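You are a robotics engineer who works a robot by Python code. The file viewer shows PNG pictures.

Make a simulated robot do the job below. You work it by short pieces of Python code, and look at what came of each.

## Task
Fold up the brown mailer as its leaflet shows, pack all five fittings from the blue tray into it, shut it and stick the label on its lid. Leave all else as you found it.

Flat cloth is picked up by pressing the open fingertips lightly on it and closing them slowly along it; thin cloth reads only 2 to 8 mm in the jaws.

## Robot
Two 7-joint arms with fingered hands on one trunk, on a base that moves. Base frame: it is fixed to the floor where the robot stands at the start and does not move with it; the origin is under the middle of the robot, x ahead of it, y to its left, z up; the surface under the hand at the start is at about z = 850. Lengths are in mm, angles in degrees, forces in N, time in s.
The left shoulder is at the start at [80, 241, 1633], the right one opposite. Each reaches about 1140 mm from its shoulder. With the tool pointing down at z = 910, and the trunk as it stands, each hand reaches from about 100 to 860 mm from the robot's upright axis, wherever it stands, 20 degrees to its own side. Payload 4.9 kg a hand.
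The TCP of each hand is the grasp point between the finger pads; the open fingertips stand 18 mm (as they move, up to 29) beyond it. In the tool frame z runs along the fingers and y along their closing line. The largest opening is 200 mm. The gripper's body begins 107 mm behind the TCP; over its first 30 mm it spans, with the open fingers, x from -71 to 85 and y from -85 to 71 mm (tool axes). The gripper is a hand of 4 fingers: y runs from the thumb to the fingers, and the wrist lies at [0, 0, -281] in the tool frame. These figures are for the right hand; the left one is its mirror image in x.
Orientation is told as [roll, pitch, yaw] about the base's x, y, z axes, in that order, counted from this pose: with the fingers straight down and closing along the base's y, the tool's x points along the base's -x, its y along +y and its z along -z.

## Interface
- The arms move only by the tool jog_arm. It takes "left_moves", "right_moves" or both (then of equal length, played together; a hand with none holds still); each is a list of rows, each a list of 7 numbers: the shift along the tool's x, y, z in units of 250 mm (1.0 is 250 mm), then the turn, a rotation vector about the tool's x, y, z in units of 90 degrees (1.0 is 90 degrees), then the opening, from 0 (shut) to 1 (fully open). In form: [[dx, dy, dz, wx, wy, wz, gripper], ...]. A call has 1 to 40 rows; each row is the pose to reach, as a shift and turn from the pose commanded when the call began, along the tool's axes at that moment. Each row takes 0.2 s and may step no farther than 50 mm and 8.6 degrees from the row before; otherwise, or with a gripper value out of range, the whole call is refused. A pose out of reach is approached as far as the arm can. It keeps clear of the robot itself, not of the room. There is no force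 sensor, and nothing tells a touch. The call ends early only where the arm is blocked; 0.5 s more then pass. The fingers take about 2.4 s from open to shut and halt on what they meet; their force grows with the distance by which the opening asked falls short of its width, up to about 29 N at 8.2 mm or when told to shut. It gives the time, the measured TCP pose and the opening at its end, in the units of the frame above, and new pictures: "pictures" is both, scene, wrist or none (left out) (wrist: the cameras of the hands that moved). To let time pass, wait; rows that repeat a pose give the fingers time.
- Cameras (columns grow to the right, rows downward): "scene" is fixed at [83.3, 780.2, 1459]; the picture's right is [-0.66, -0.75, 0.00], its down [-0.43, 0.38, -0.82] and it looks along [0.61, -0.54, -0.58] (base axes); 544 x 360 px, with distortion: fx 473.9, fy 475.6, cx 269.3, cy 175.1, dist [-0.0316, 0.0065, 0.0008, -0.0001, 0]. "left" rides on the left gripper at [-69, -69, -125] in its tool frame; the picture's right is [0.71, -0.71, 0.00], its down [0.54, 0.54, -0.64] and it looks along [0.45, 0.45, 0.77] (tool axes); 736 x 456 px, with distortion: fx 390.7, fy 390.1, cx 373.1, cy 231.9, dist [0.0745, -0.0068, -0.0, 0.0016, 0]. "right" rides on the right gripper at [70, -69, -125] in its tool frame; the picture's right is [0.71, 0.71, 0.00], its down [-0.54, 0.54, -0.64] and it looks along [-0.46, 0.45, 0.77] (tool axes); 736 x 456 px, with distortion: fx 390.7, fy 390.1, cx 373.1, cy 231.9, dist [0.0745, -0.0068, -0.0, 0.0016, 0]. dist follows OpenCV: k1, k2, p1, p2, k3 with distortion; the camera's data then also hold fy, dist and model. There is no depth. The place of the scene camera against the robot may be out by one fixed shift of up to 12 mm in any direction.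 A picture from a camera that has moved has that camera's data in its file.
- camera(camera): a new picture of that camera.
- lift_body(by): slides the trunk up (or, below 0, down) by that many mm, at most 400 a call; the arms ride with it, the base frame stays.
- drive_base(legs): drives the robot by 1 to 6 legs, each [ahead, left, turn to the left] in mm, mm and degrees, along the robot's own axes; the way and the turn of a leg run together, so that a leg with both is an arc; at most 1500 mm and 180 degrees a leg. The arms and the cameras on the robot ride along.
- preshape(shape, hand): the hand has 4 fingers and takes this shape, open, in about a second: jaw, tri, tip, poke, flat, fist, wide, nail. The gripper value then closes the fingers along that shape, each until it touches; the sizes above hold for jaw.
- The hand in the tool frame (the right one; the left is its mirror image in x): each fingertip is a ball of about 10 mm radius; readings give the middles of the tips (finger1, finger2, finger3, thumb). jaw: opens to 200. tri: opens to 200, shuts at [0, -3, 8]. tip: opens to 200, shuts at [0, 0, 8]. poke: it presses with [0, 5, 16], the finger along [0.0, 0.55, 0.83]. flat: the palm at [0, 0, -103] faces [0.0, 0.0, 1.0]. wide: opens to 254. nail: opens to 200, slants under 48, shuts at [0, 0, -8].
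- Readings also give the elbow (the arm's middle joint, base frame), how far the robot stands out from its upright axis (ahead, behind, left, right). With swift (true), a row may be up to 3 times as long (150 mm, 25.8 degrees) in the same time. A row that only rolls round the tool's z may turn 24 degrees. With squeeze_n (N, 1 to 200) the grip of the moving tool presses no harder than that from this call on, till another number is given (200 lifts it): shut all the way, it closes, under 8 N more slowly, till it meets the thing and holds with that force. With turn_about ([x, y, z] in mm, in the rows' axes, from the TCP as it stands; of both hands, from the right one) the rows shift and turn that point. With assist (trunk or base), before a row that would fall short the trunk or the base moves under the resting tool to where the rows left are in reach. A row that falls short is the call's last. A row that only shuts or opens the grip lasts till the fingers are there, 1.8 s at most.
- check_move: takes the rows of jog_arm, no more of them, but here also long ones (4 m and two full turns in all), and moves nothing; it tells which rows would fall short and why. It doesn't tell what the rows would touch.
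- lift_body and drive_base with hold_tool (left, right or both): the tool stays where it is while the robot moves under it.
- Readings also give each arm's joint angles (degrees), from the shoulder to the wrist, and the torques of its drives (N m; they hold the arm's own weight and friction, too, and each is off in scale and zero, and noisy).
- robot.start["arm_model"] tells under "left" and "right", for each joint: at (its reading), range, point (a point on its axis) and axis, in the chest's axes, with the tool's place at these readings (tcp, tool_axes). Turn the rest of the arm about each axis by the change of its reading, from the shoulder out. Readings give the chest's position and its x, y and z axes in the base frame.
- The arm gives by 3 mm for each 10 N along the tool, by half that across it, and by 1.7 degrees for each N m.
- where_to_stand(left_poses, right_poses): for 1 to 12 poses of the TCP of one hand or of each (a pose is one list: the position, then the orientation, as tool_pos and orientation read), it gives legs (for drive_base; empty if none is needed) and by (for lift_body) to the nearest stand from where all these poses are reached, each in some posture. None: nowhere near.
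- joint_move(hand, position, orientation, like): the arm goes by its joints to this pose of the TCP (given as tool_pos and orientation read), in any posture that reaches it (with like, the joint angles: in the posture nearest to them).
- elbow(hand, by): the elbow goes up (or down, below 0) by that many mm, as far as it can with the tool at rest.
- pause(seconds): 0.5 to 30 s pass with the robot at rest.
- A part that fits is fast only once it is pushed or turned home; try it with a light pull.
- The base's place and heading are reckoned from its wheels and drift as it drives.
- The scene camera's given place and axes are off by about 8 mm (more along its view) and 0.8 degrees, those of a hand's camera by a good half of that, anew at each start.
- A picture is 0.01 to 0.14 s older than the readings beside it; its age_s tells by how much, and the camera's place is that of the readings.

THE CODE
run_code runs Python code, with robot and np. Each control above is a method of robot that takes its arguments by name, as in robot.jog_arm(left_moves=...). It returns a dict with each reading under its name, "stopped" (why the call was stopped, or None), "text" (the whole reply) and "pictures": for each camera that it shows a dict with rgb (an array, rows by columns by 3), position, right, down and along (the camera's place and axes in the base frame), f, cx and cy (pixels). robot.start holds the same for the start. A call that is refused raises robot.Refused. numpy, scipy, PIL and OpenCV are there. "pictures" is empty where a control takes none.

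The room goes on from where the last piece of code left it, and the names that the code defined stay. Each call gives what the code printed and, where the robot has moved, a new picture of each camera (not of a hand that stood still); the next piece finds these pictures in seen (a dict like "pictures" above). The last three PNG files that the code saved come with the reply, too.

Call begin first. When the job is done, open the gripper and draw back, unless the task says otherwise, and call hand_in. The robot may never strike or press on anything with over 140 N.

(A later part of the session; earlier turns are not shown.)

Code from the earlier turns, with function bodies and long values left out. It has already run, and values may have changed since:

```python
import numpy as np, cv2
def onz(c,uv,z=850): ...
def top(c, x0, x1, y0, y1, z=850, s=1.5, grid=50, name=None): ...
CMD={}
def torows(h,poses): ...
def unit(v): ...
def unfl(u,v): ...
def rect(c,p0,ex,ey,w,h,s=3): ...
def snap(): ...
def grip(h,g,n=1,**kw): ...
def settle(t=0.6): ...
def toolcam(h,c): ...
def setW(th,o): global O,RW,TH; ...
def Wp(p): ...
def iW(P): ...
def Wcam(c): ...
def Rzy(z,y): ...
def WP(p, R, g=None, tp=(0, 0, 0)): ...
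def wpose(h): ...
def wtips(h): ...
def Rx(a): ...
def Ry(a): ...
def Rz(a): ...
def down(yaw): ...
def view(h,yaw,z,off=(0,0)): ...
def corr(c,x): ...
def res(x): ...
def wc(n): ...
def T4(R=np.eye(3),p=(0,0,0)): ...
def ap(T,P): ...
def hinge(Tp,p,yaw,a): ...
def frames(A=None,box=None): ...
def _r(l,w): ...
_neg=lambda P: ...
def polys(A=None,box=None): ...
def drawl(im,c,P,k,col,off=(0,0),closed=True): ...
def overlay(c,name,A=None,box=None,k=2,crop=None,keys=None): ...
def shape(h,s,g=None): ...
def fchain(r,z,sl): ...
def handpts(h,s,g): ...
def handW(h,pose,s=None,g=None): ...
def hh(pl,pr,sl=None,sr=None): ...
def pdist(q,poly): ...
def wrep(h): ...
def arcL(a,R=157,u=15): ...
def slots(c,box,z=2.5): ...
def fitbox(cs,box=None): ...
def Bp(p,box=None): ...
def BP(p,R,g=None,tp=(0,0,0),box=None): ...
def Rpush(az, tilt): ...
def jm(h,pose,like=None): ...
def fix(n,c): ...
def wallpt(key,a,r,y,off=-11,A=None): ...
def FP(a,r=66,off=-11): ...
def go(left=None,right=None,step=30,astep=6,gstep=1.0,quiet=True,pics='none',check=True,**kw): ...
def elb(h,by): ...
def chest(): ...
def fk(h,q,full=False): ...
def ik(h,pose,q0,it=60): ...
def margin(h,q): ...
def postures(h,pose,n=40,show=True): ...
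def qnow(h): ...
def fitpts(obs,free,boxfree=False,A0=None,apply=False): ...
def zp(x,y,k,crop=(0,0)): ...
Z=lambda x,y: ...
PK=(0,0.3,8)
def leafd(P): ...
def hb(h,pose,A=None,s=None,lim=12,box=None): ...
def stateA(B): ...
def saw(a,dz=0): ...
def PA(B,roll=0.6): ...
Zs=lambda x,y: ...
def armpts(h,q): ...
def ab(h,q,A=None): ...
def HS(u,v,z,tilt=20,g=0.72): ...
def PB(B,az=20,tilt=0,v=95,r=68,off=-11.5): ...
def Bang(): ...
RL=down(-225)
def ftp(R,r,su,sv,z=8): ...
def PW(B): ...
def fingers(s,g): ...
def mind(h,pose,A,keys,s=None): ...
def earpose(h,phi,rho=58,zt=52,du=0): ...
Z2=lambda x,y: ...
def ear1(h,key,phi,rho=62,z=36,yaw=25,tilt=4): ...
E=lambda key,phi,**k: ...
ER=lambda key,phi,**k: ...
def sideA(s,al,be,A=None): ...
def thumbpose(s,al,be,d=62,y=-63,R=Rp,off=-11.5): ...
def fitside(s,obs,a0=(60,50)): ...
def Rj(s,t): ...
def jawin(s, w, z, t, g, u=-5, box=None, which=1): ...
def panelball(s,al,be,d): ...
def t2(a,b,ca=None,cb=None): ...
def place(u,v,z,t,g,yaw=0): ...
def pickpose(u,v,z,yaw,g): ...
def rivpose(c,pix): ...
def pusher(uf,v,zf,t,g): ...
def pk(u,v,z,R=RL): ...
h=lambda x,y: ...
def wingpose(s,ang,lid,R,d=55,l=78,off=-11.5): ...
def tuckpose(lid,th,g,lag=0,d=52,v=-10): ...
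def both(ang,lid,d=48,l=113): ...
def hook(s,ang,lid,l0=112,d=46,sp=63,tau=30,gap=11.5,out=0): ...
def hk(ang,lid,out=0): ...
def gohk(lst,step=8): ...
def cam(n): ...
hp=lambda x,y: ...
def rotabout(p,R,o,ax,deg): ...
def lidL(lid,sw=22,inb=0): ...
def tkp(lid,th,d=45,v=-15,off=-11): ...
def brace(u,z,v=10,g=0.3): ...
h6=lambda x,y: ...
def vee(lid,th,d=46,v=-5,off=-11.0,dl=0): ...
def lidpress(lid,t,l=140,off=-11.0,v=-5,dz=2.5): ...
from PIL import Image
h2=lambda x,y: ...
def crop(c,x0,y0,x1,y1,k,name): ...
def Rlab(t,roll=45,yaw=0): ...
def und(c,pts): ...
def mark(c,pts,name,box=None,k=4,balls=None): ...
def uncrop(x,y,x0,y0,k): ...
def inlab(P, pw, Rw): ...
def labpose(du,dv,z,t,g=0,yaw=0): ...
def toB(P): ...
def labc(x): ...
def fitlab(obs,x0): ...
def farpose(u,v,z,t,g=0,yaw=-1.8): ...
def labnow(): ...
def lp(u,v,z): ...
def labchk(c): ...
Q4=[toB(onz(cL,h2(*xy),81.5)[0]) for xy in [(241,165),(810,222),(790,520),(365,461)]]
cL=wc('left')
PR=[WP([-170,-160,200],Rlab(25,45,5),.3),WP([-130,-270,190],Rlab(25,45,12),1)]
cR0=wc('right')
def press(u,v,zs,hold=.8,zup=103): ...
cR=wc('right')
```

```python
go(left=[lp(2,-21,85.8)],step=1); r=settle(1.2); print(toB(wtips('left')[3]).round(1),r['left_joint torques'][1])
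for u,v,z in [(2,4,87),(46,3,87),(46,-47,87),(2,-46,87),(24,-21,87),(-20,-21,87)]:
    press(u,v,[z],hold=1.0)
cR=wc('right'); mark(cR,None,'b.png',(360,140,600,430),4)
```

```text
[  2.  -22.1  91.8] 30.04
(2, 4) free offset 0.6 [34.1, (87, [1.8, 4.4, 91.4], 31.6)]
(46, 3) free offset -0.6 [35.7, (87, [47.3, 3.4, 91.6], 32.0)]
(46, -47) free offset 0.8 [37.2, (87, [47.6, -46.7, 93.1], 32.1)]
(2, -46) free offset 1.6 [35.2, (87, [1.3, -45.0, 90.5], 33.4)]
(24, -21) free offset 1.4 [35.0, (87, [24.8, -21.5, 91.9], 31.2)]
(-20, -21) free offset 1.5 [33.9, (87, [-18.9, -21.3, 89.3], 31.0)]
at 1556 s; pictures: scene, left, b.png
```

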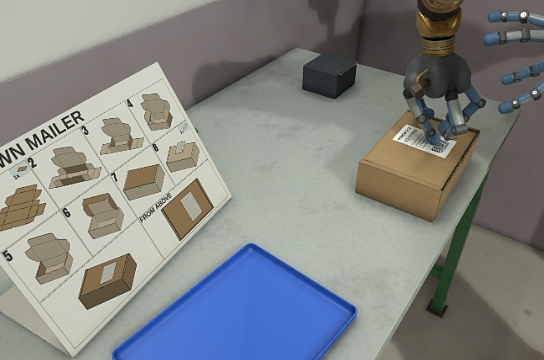

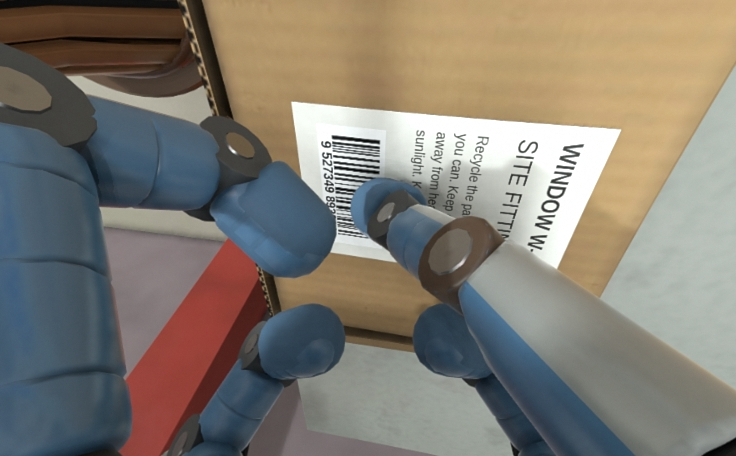

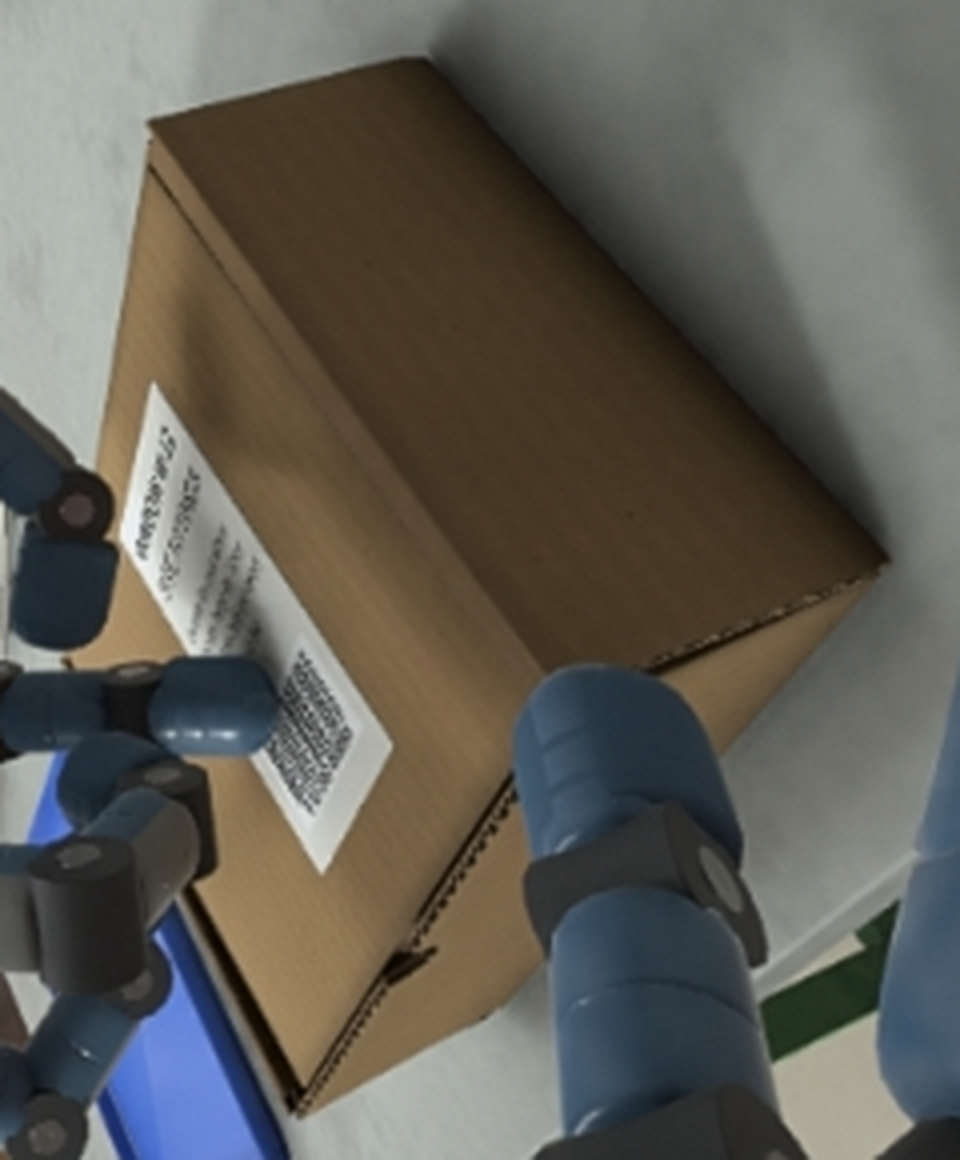

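```python
for u,v,z in [(-42,5,87),(-42,-21,86.5),(-42,-45,87)]:
    press(u,v,[z],hold=1.0)
go(left=[lp(-42,-45,103)],step=5); settle(.5)
cR1=wc('right')
press(-42,-21,[89.3],hold=.6)
go(left=[lp(-42,-13,89.3)],step=1.5); settle(.6); print(toB(wtips('left')[3]).round(1))
go(left=[lp(-42,-13,103)],step=4); go(left=[lp(-20,20,160)],step=15); settle(.6)
cR2=wc('right'); mark(cR1,None,'a.png',(360,140,600,430),4); mark(cR2,None,'b.png',(360,140,600,430),4)
```

```text
(-42, 5) free offset 2.0 [32.5, (87, [-41.6, 3.4, 89.5], 31.1)]
(-42, -21) free offset 1.6 [32.5, (86.5, [-41.9, -22.1, 89.9], 30.4)]
(-42, -45) free offset 2.2 [33.0, (87, [-41.9, -45.6, 91.1], 31.2)]
(-42, -21) free offset 1.9 [32.1, (89.3, [-41.7, -21.0, 90.5], 32.4)]
[-42.1 -13.3  90.3]
at 1585 s; pictures: scene, left, a.png, b.png
```

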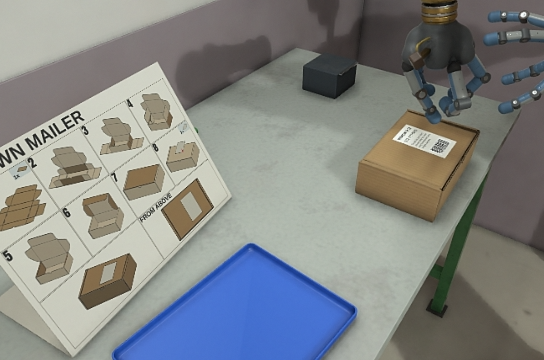

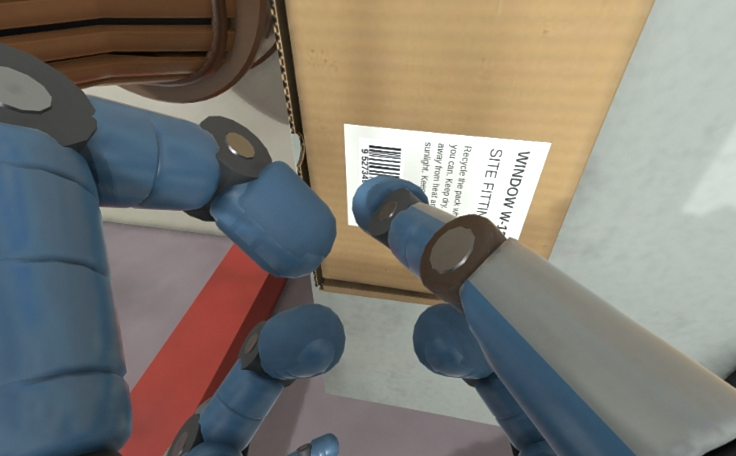

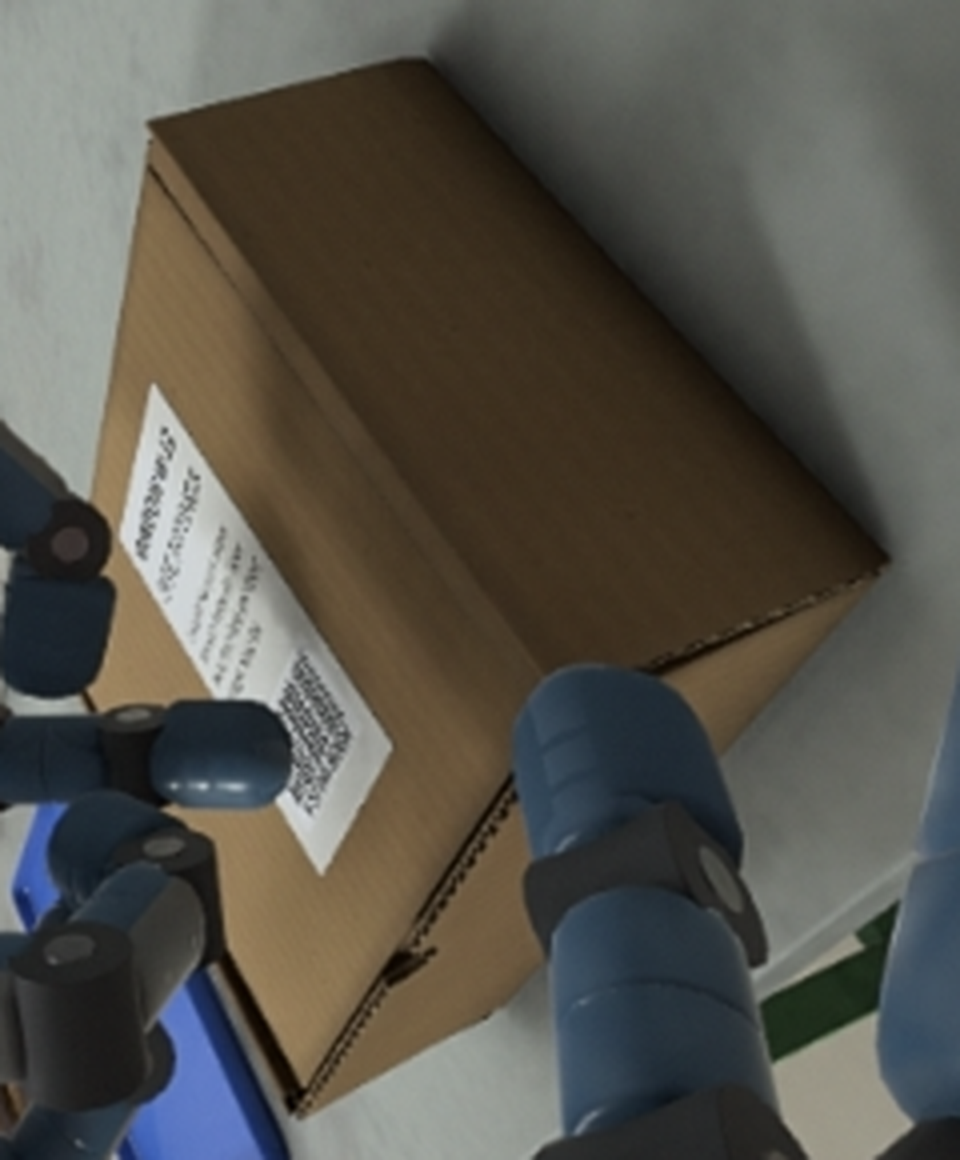

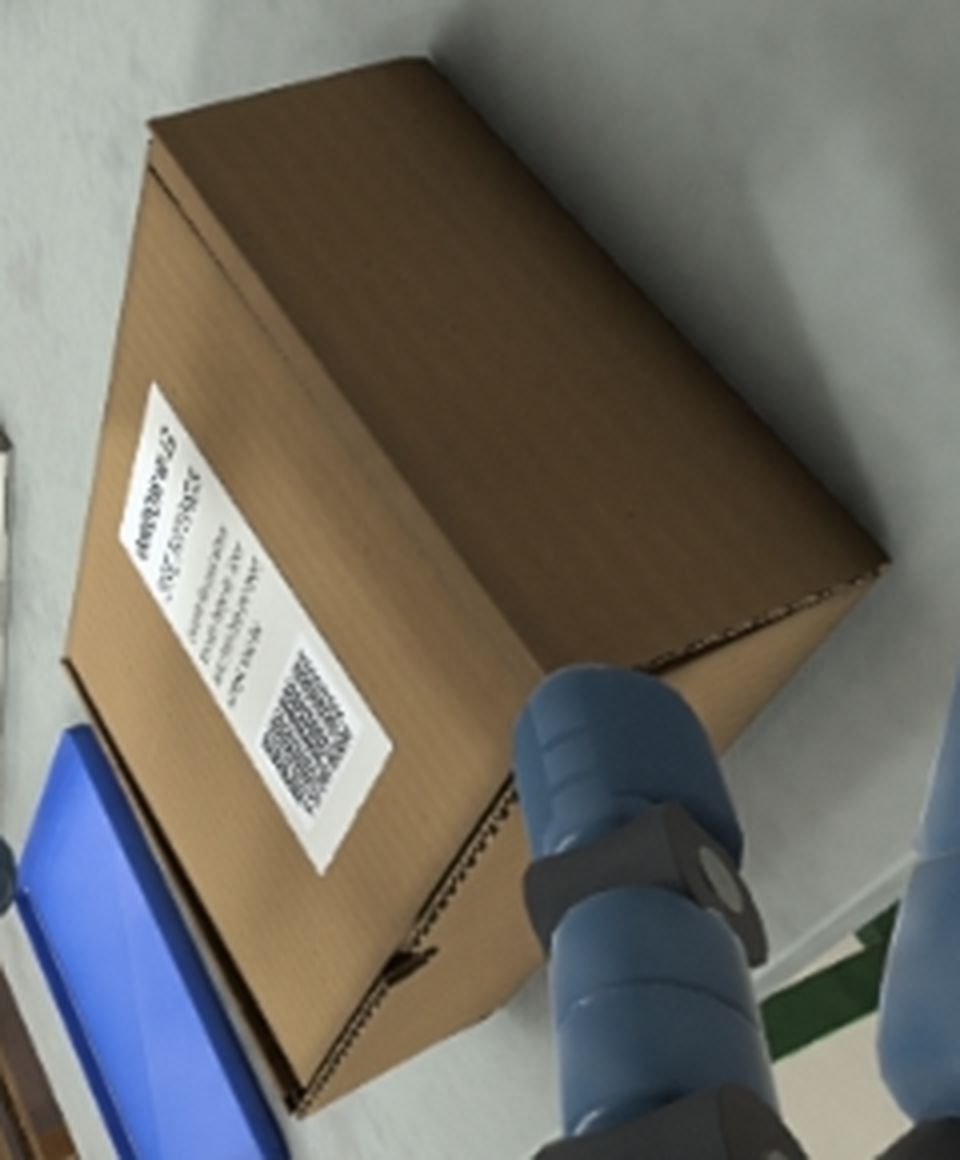

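```python
go(left=[lp(-42,5,115)],step=15)
for u,v,z in [(-42,5,84.8),(-42,-21,84.3),(-42,-45,84.8),(-20,-21,85)]:
    press(u,v,[z],hold=1.0)
press(10,-24,[88.3],hold=.6)
c0=wc('left')
go(left=[lp(10,-17,88.3)],step=1.2); r=settle(.6); print(toB(wtips('left')[3]).round(1),r['left_fingertips'][3])
go(left=[lp(10,-17,103)],step=4); go(left=[lp(-20,20,160)],step=15); settle(.6)
cR3=wc('right'); mark(cR3,None,'b.png',(360,140,600,430),4)
d=np.abs(cR3['rgb'].astype(float)-cR2['rgb'].astype(float)).mean(2)[140:430,360:600]
Image.fromarray(np.clip(d*4,0,255).astype(np.uint8)).resize((960,1160)).save('c.png')
```

```text
(-42, 5) free offset -0.1 [31.8, (84.8, [-42.8, 4.7, 90.5], 28.1)]
(-42, -21) free offset 3.2 [33.4, (84.3, [-42.2, -22.2, 90.5], 28.7)]
(-42, -45) free offset 0.9 [33.1, (84.8, [-40.8, -46.3, 89.9], 29.6)]
(-20, -21) free offset 0.7 [34.0, (85, [-19.5, -21.6, 91.4], 30.3)]
(10, -24) free offset 1.1 [34.8, (88.3, [11.4, -24.5, 90.9], 32.9)]
[ 11.4 -18.3  91.2] [-0.4, 0.4, 8.2]
at 1621 s; pictures: scene, b.png, c.png
```

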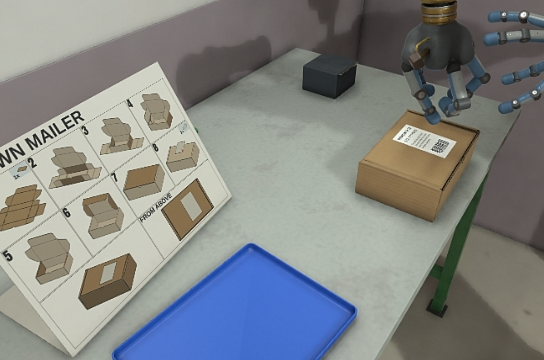

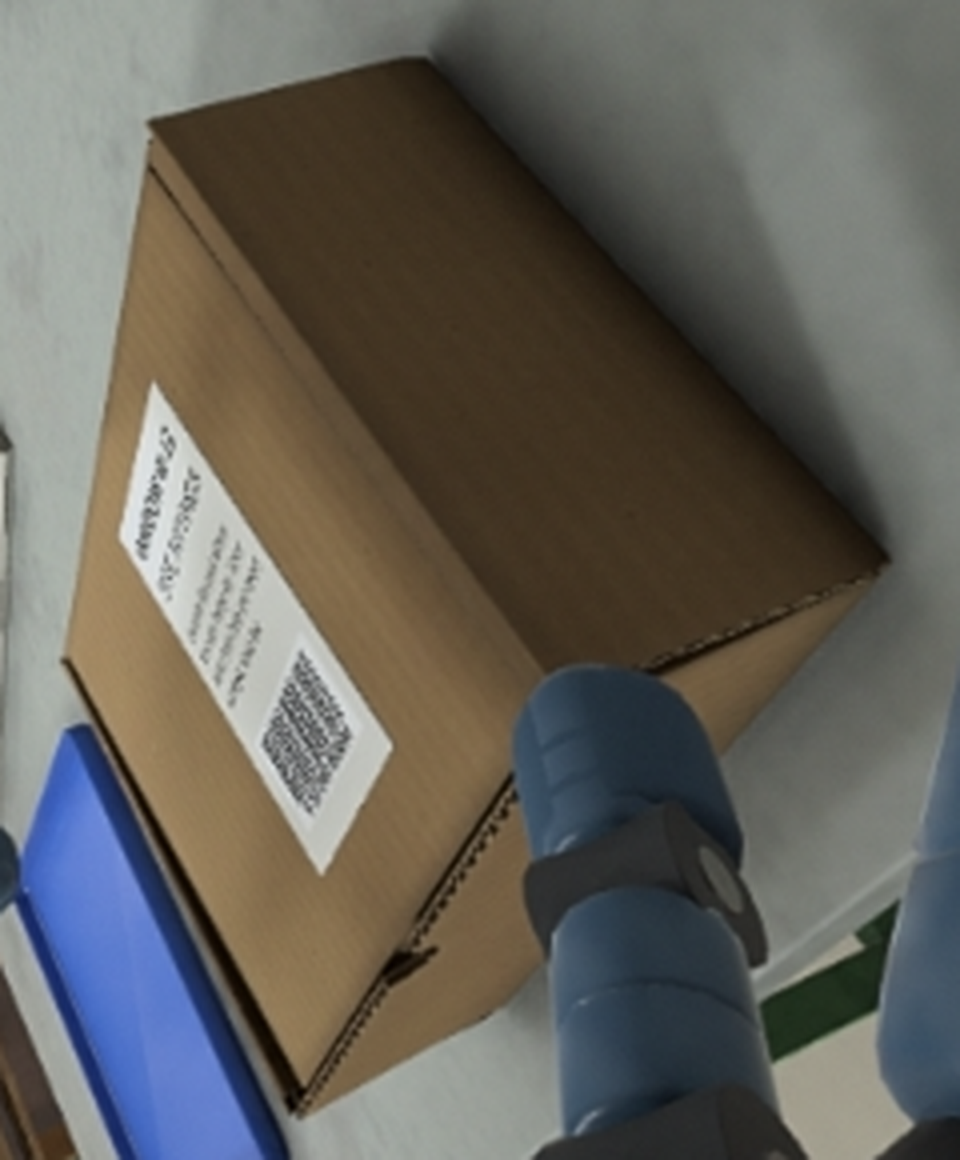

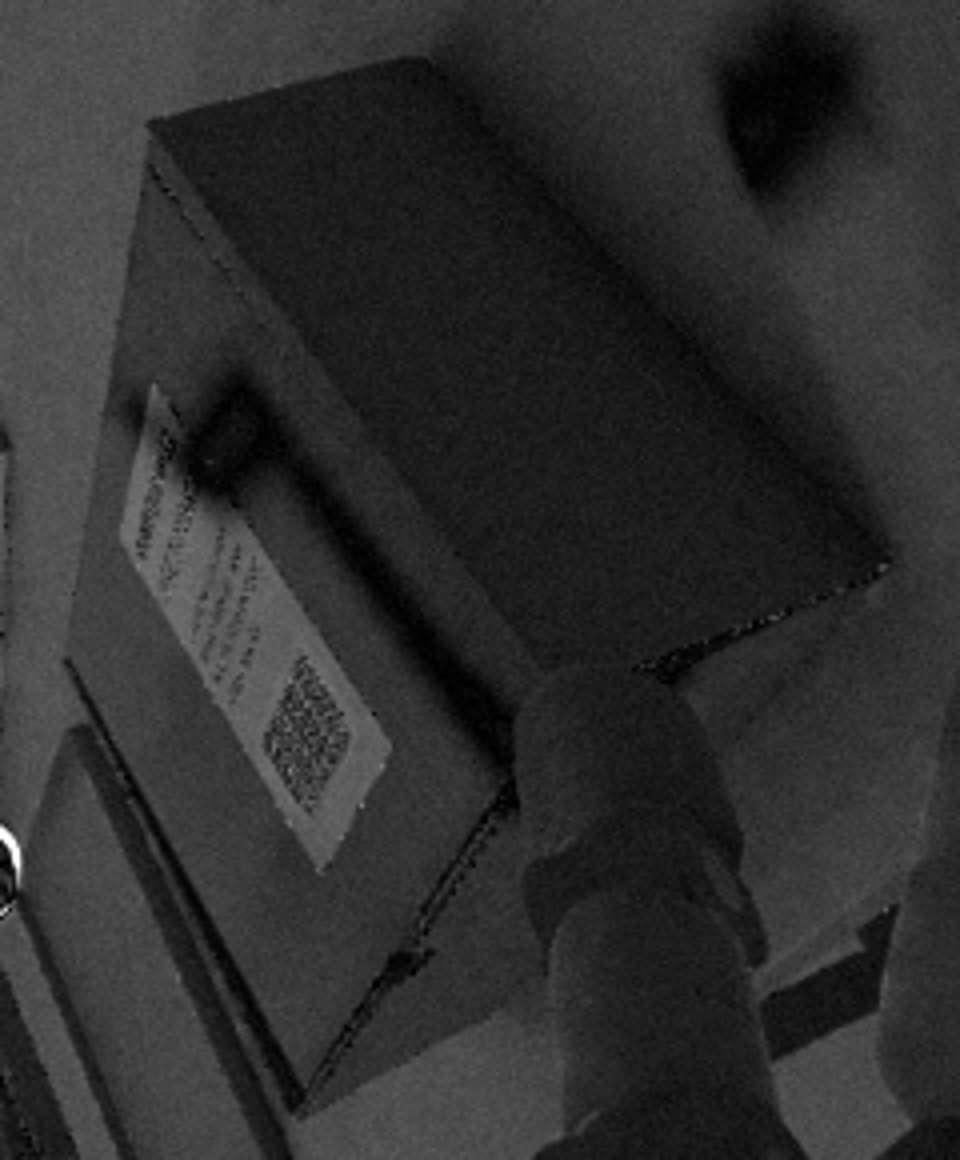

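```python
go(left=[BP([0,130,290],RL,None)],step=25)
shape('left','jaw'); grip('left',1); settle(1)
go(right=[WP([-150,-330,260],Rlab(25,45,12),1)],step=25)
robot.pause(seconds=8)
cL=wc('left'); cR=wc('right'); cS=wc('scene')
top(cL,-175,45,-160,140,z=81,s=4,grid=20,name='a.png'); mark(cL,None,'b.png',None,2); mark(cS,None,'c.png',None,3)
```

```text
at 1636 s; pictures: scene, right, left, a.png, b.png, c.png
```

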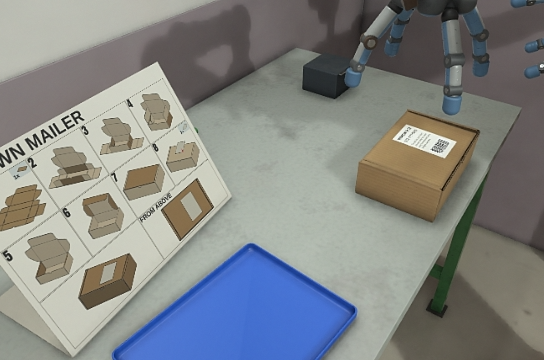

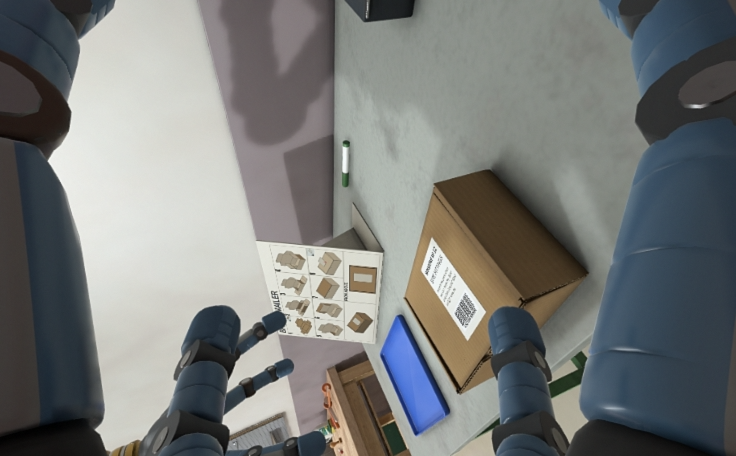

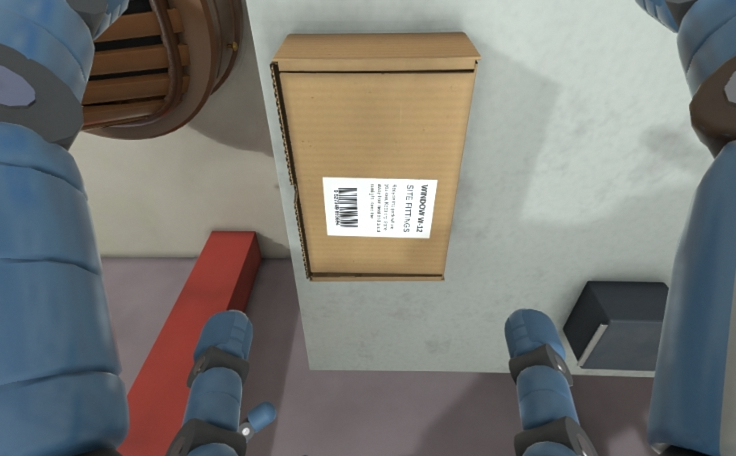

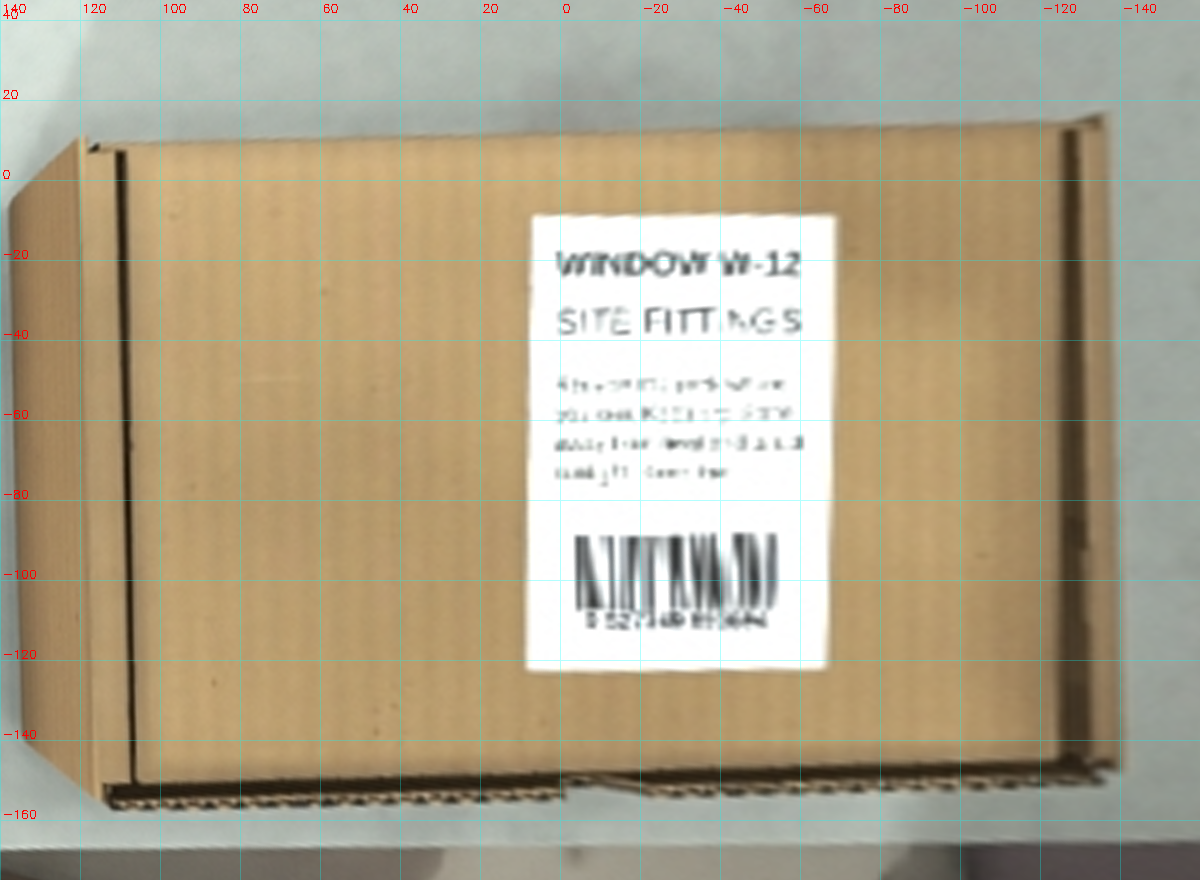

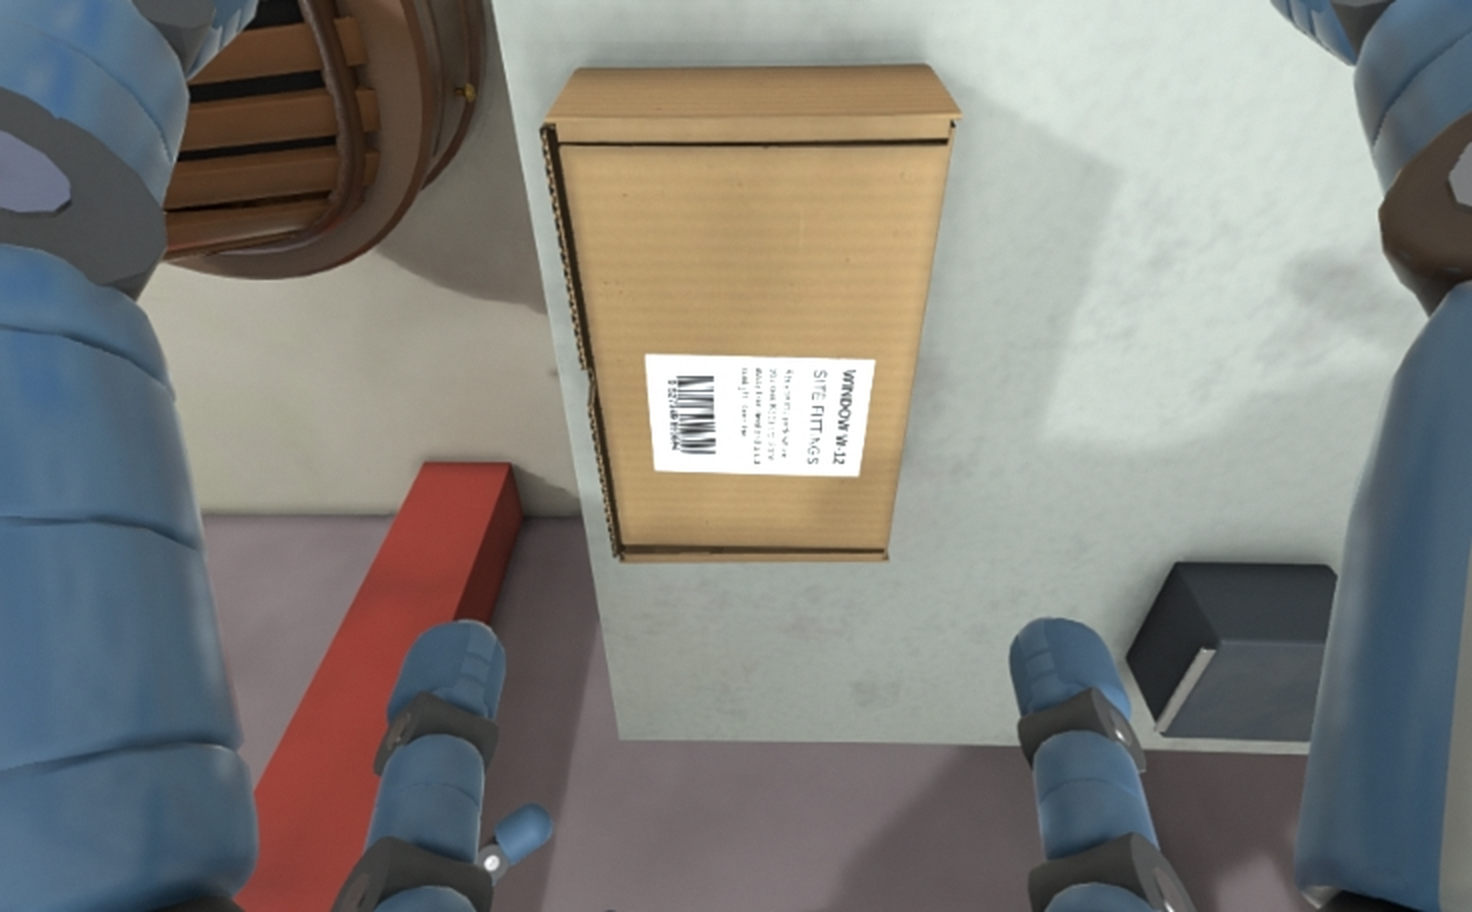

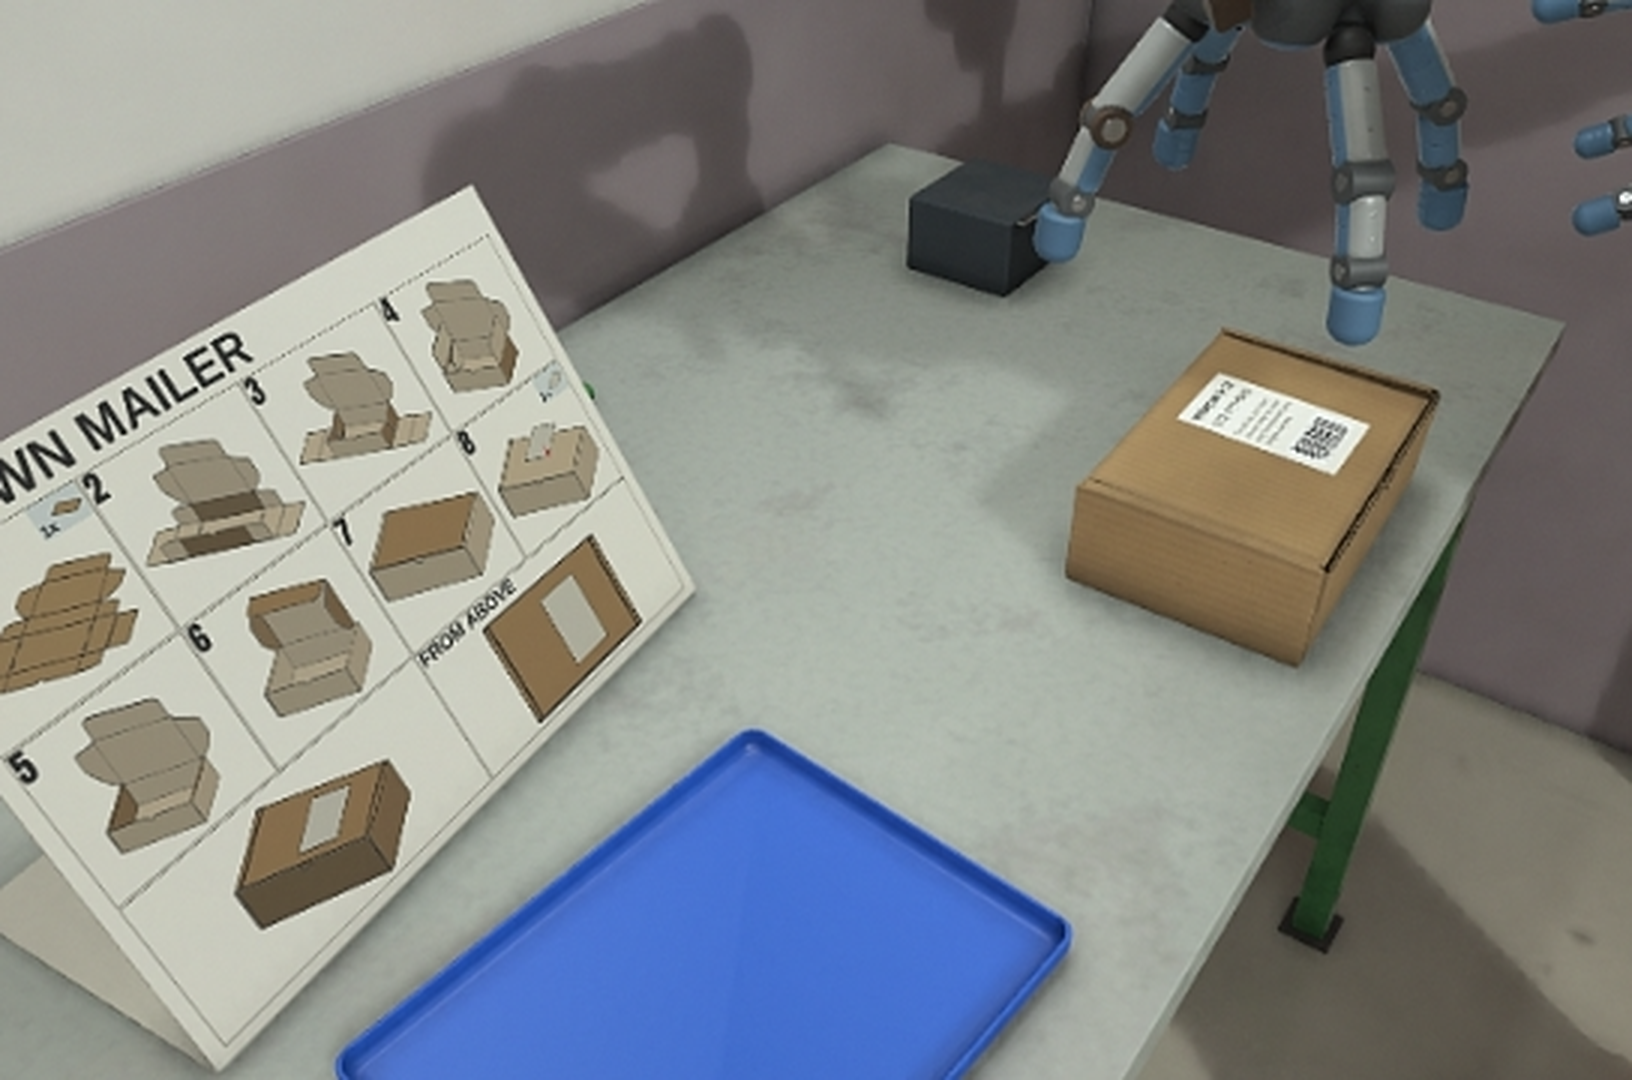

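```python
go(left=[WP([-110,300,320],Rx(-8)@RL,1)],right=[WP([-150,-350,320],Rlab(25,45,12),1)],step=25)
r=robot.pause(seconds=5); print(r['left_gripper_width'],r['right_gripper_width'])
cS=wc('scene'); mark(cS,None,'c.png',None,3)
s0=robot.start['pictures'].get('scene')
if s0 is not None: Image.fromarray(s0['rgb']).resize((1632,1080),Image.LANCZOS).save('b.png')
```

```text
199.4 199.4
at 1644 s; pictures: scene, right, left, c.png, b.png
```

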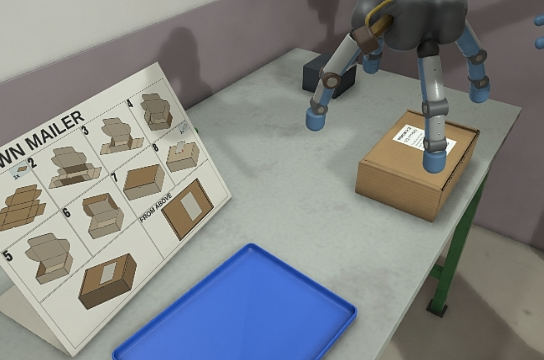

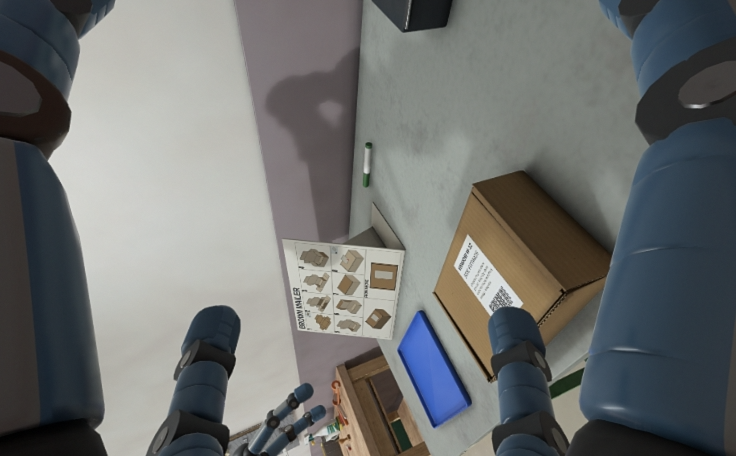

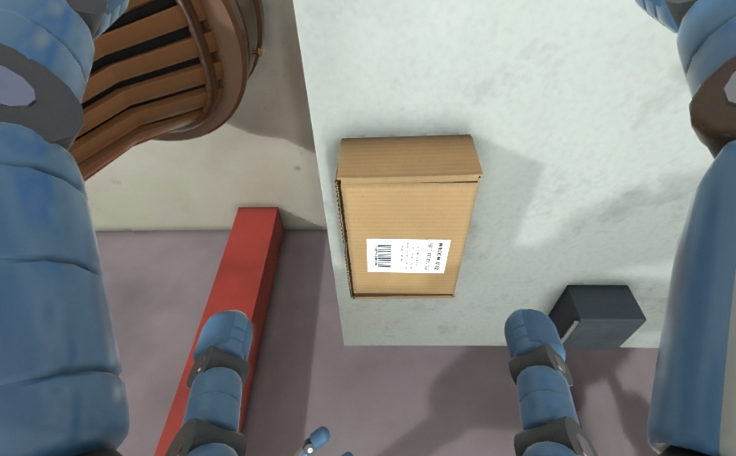

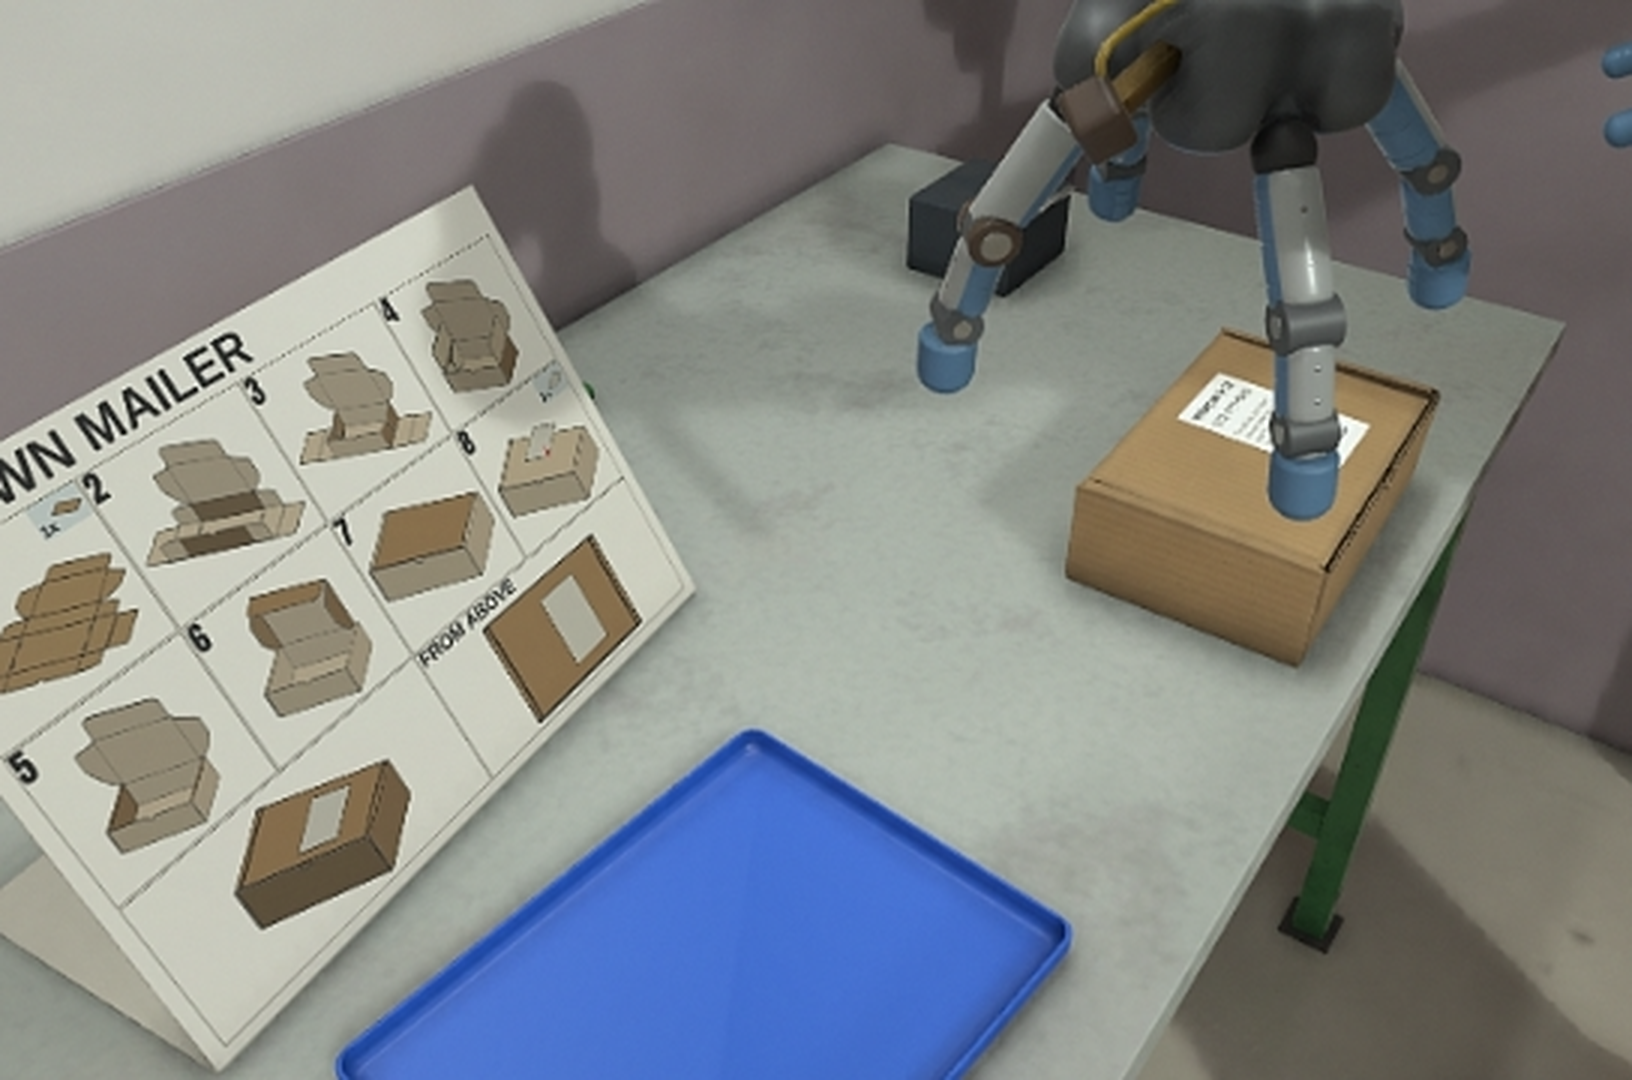

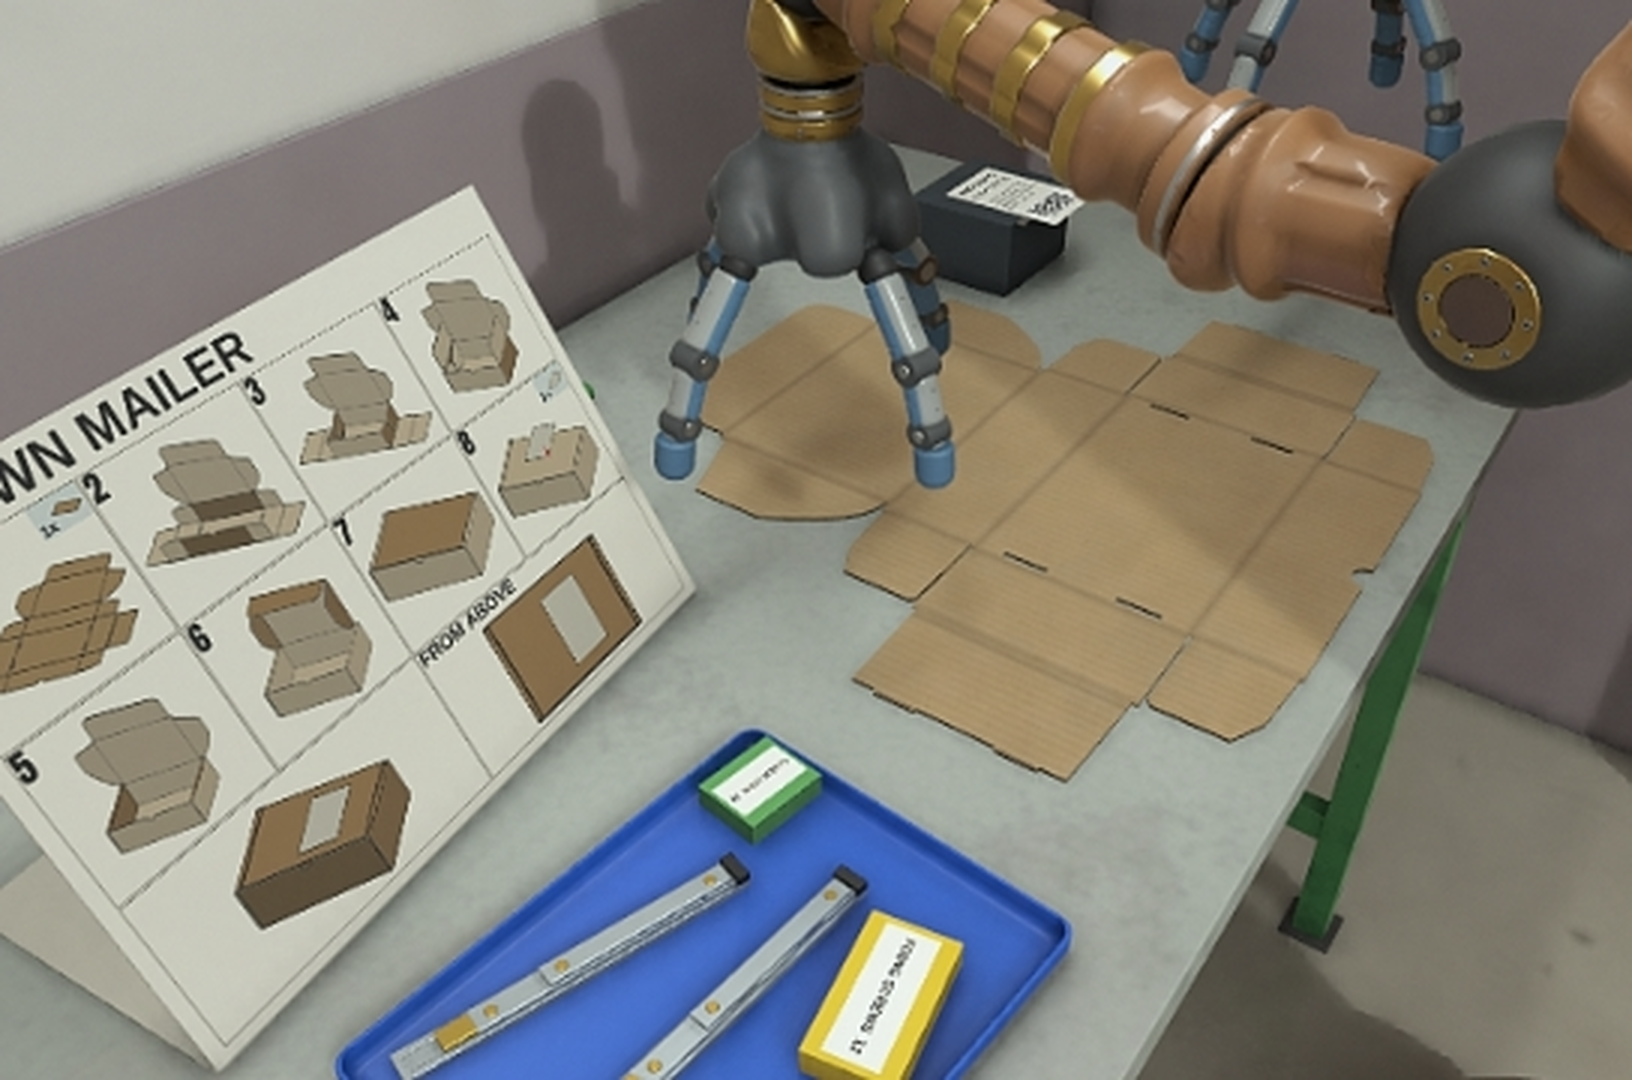

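Request:
hand_in()

```text
Handed in.
```

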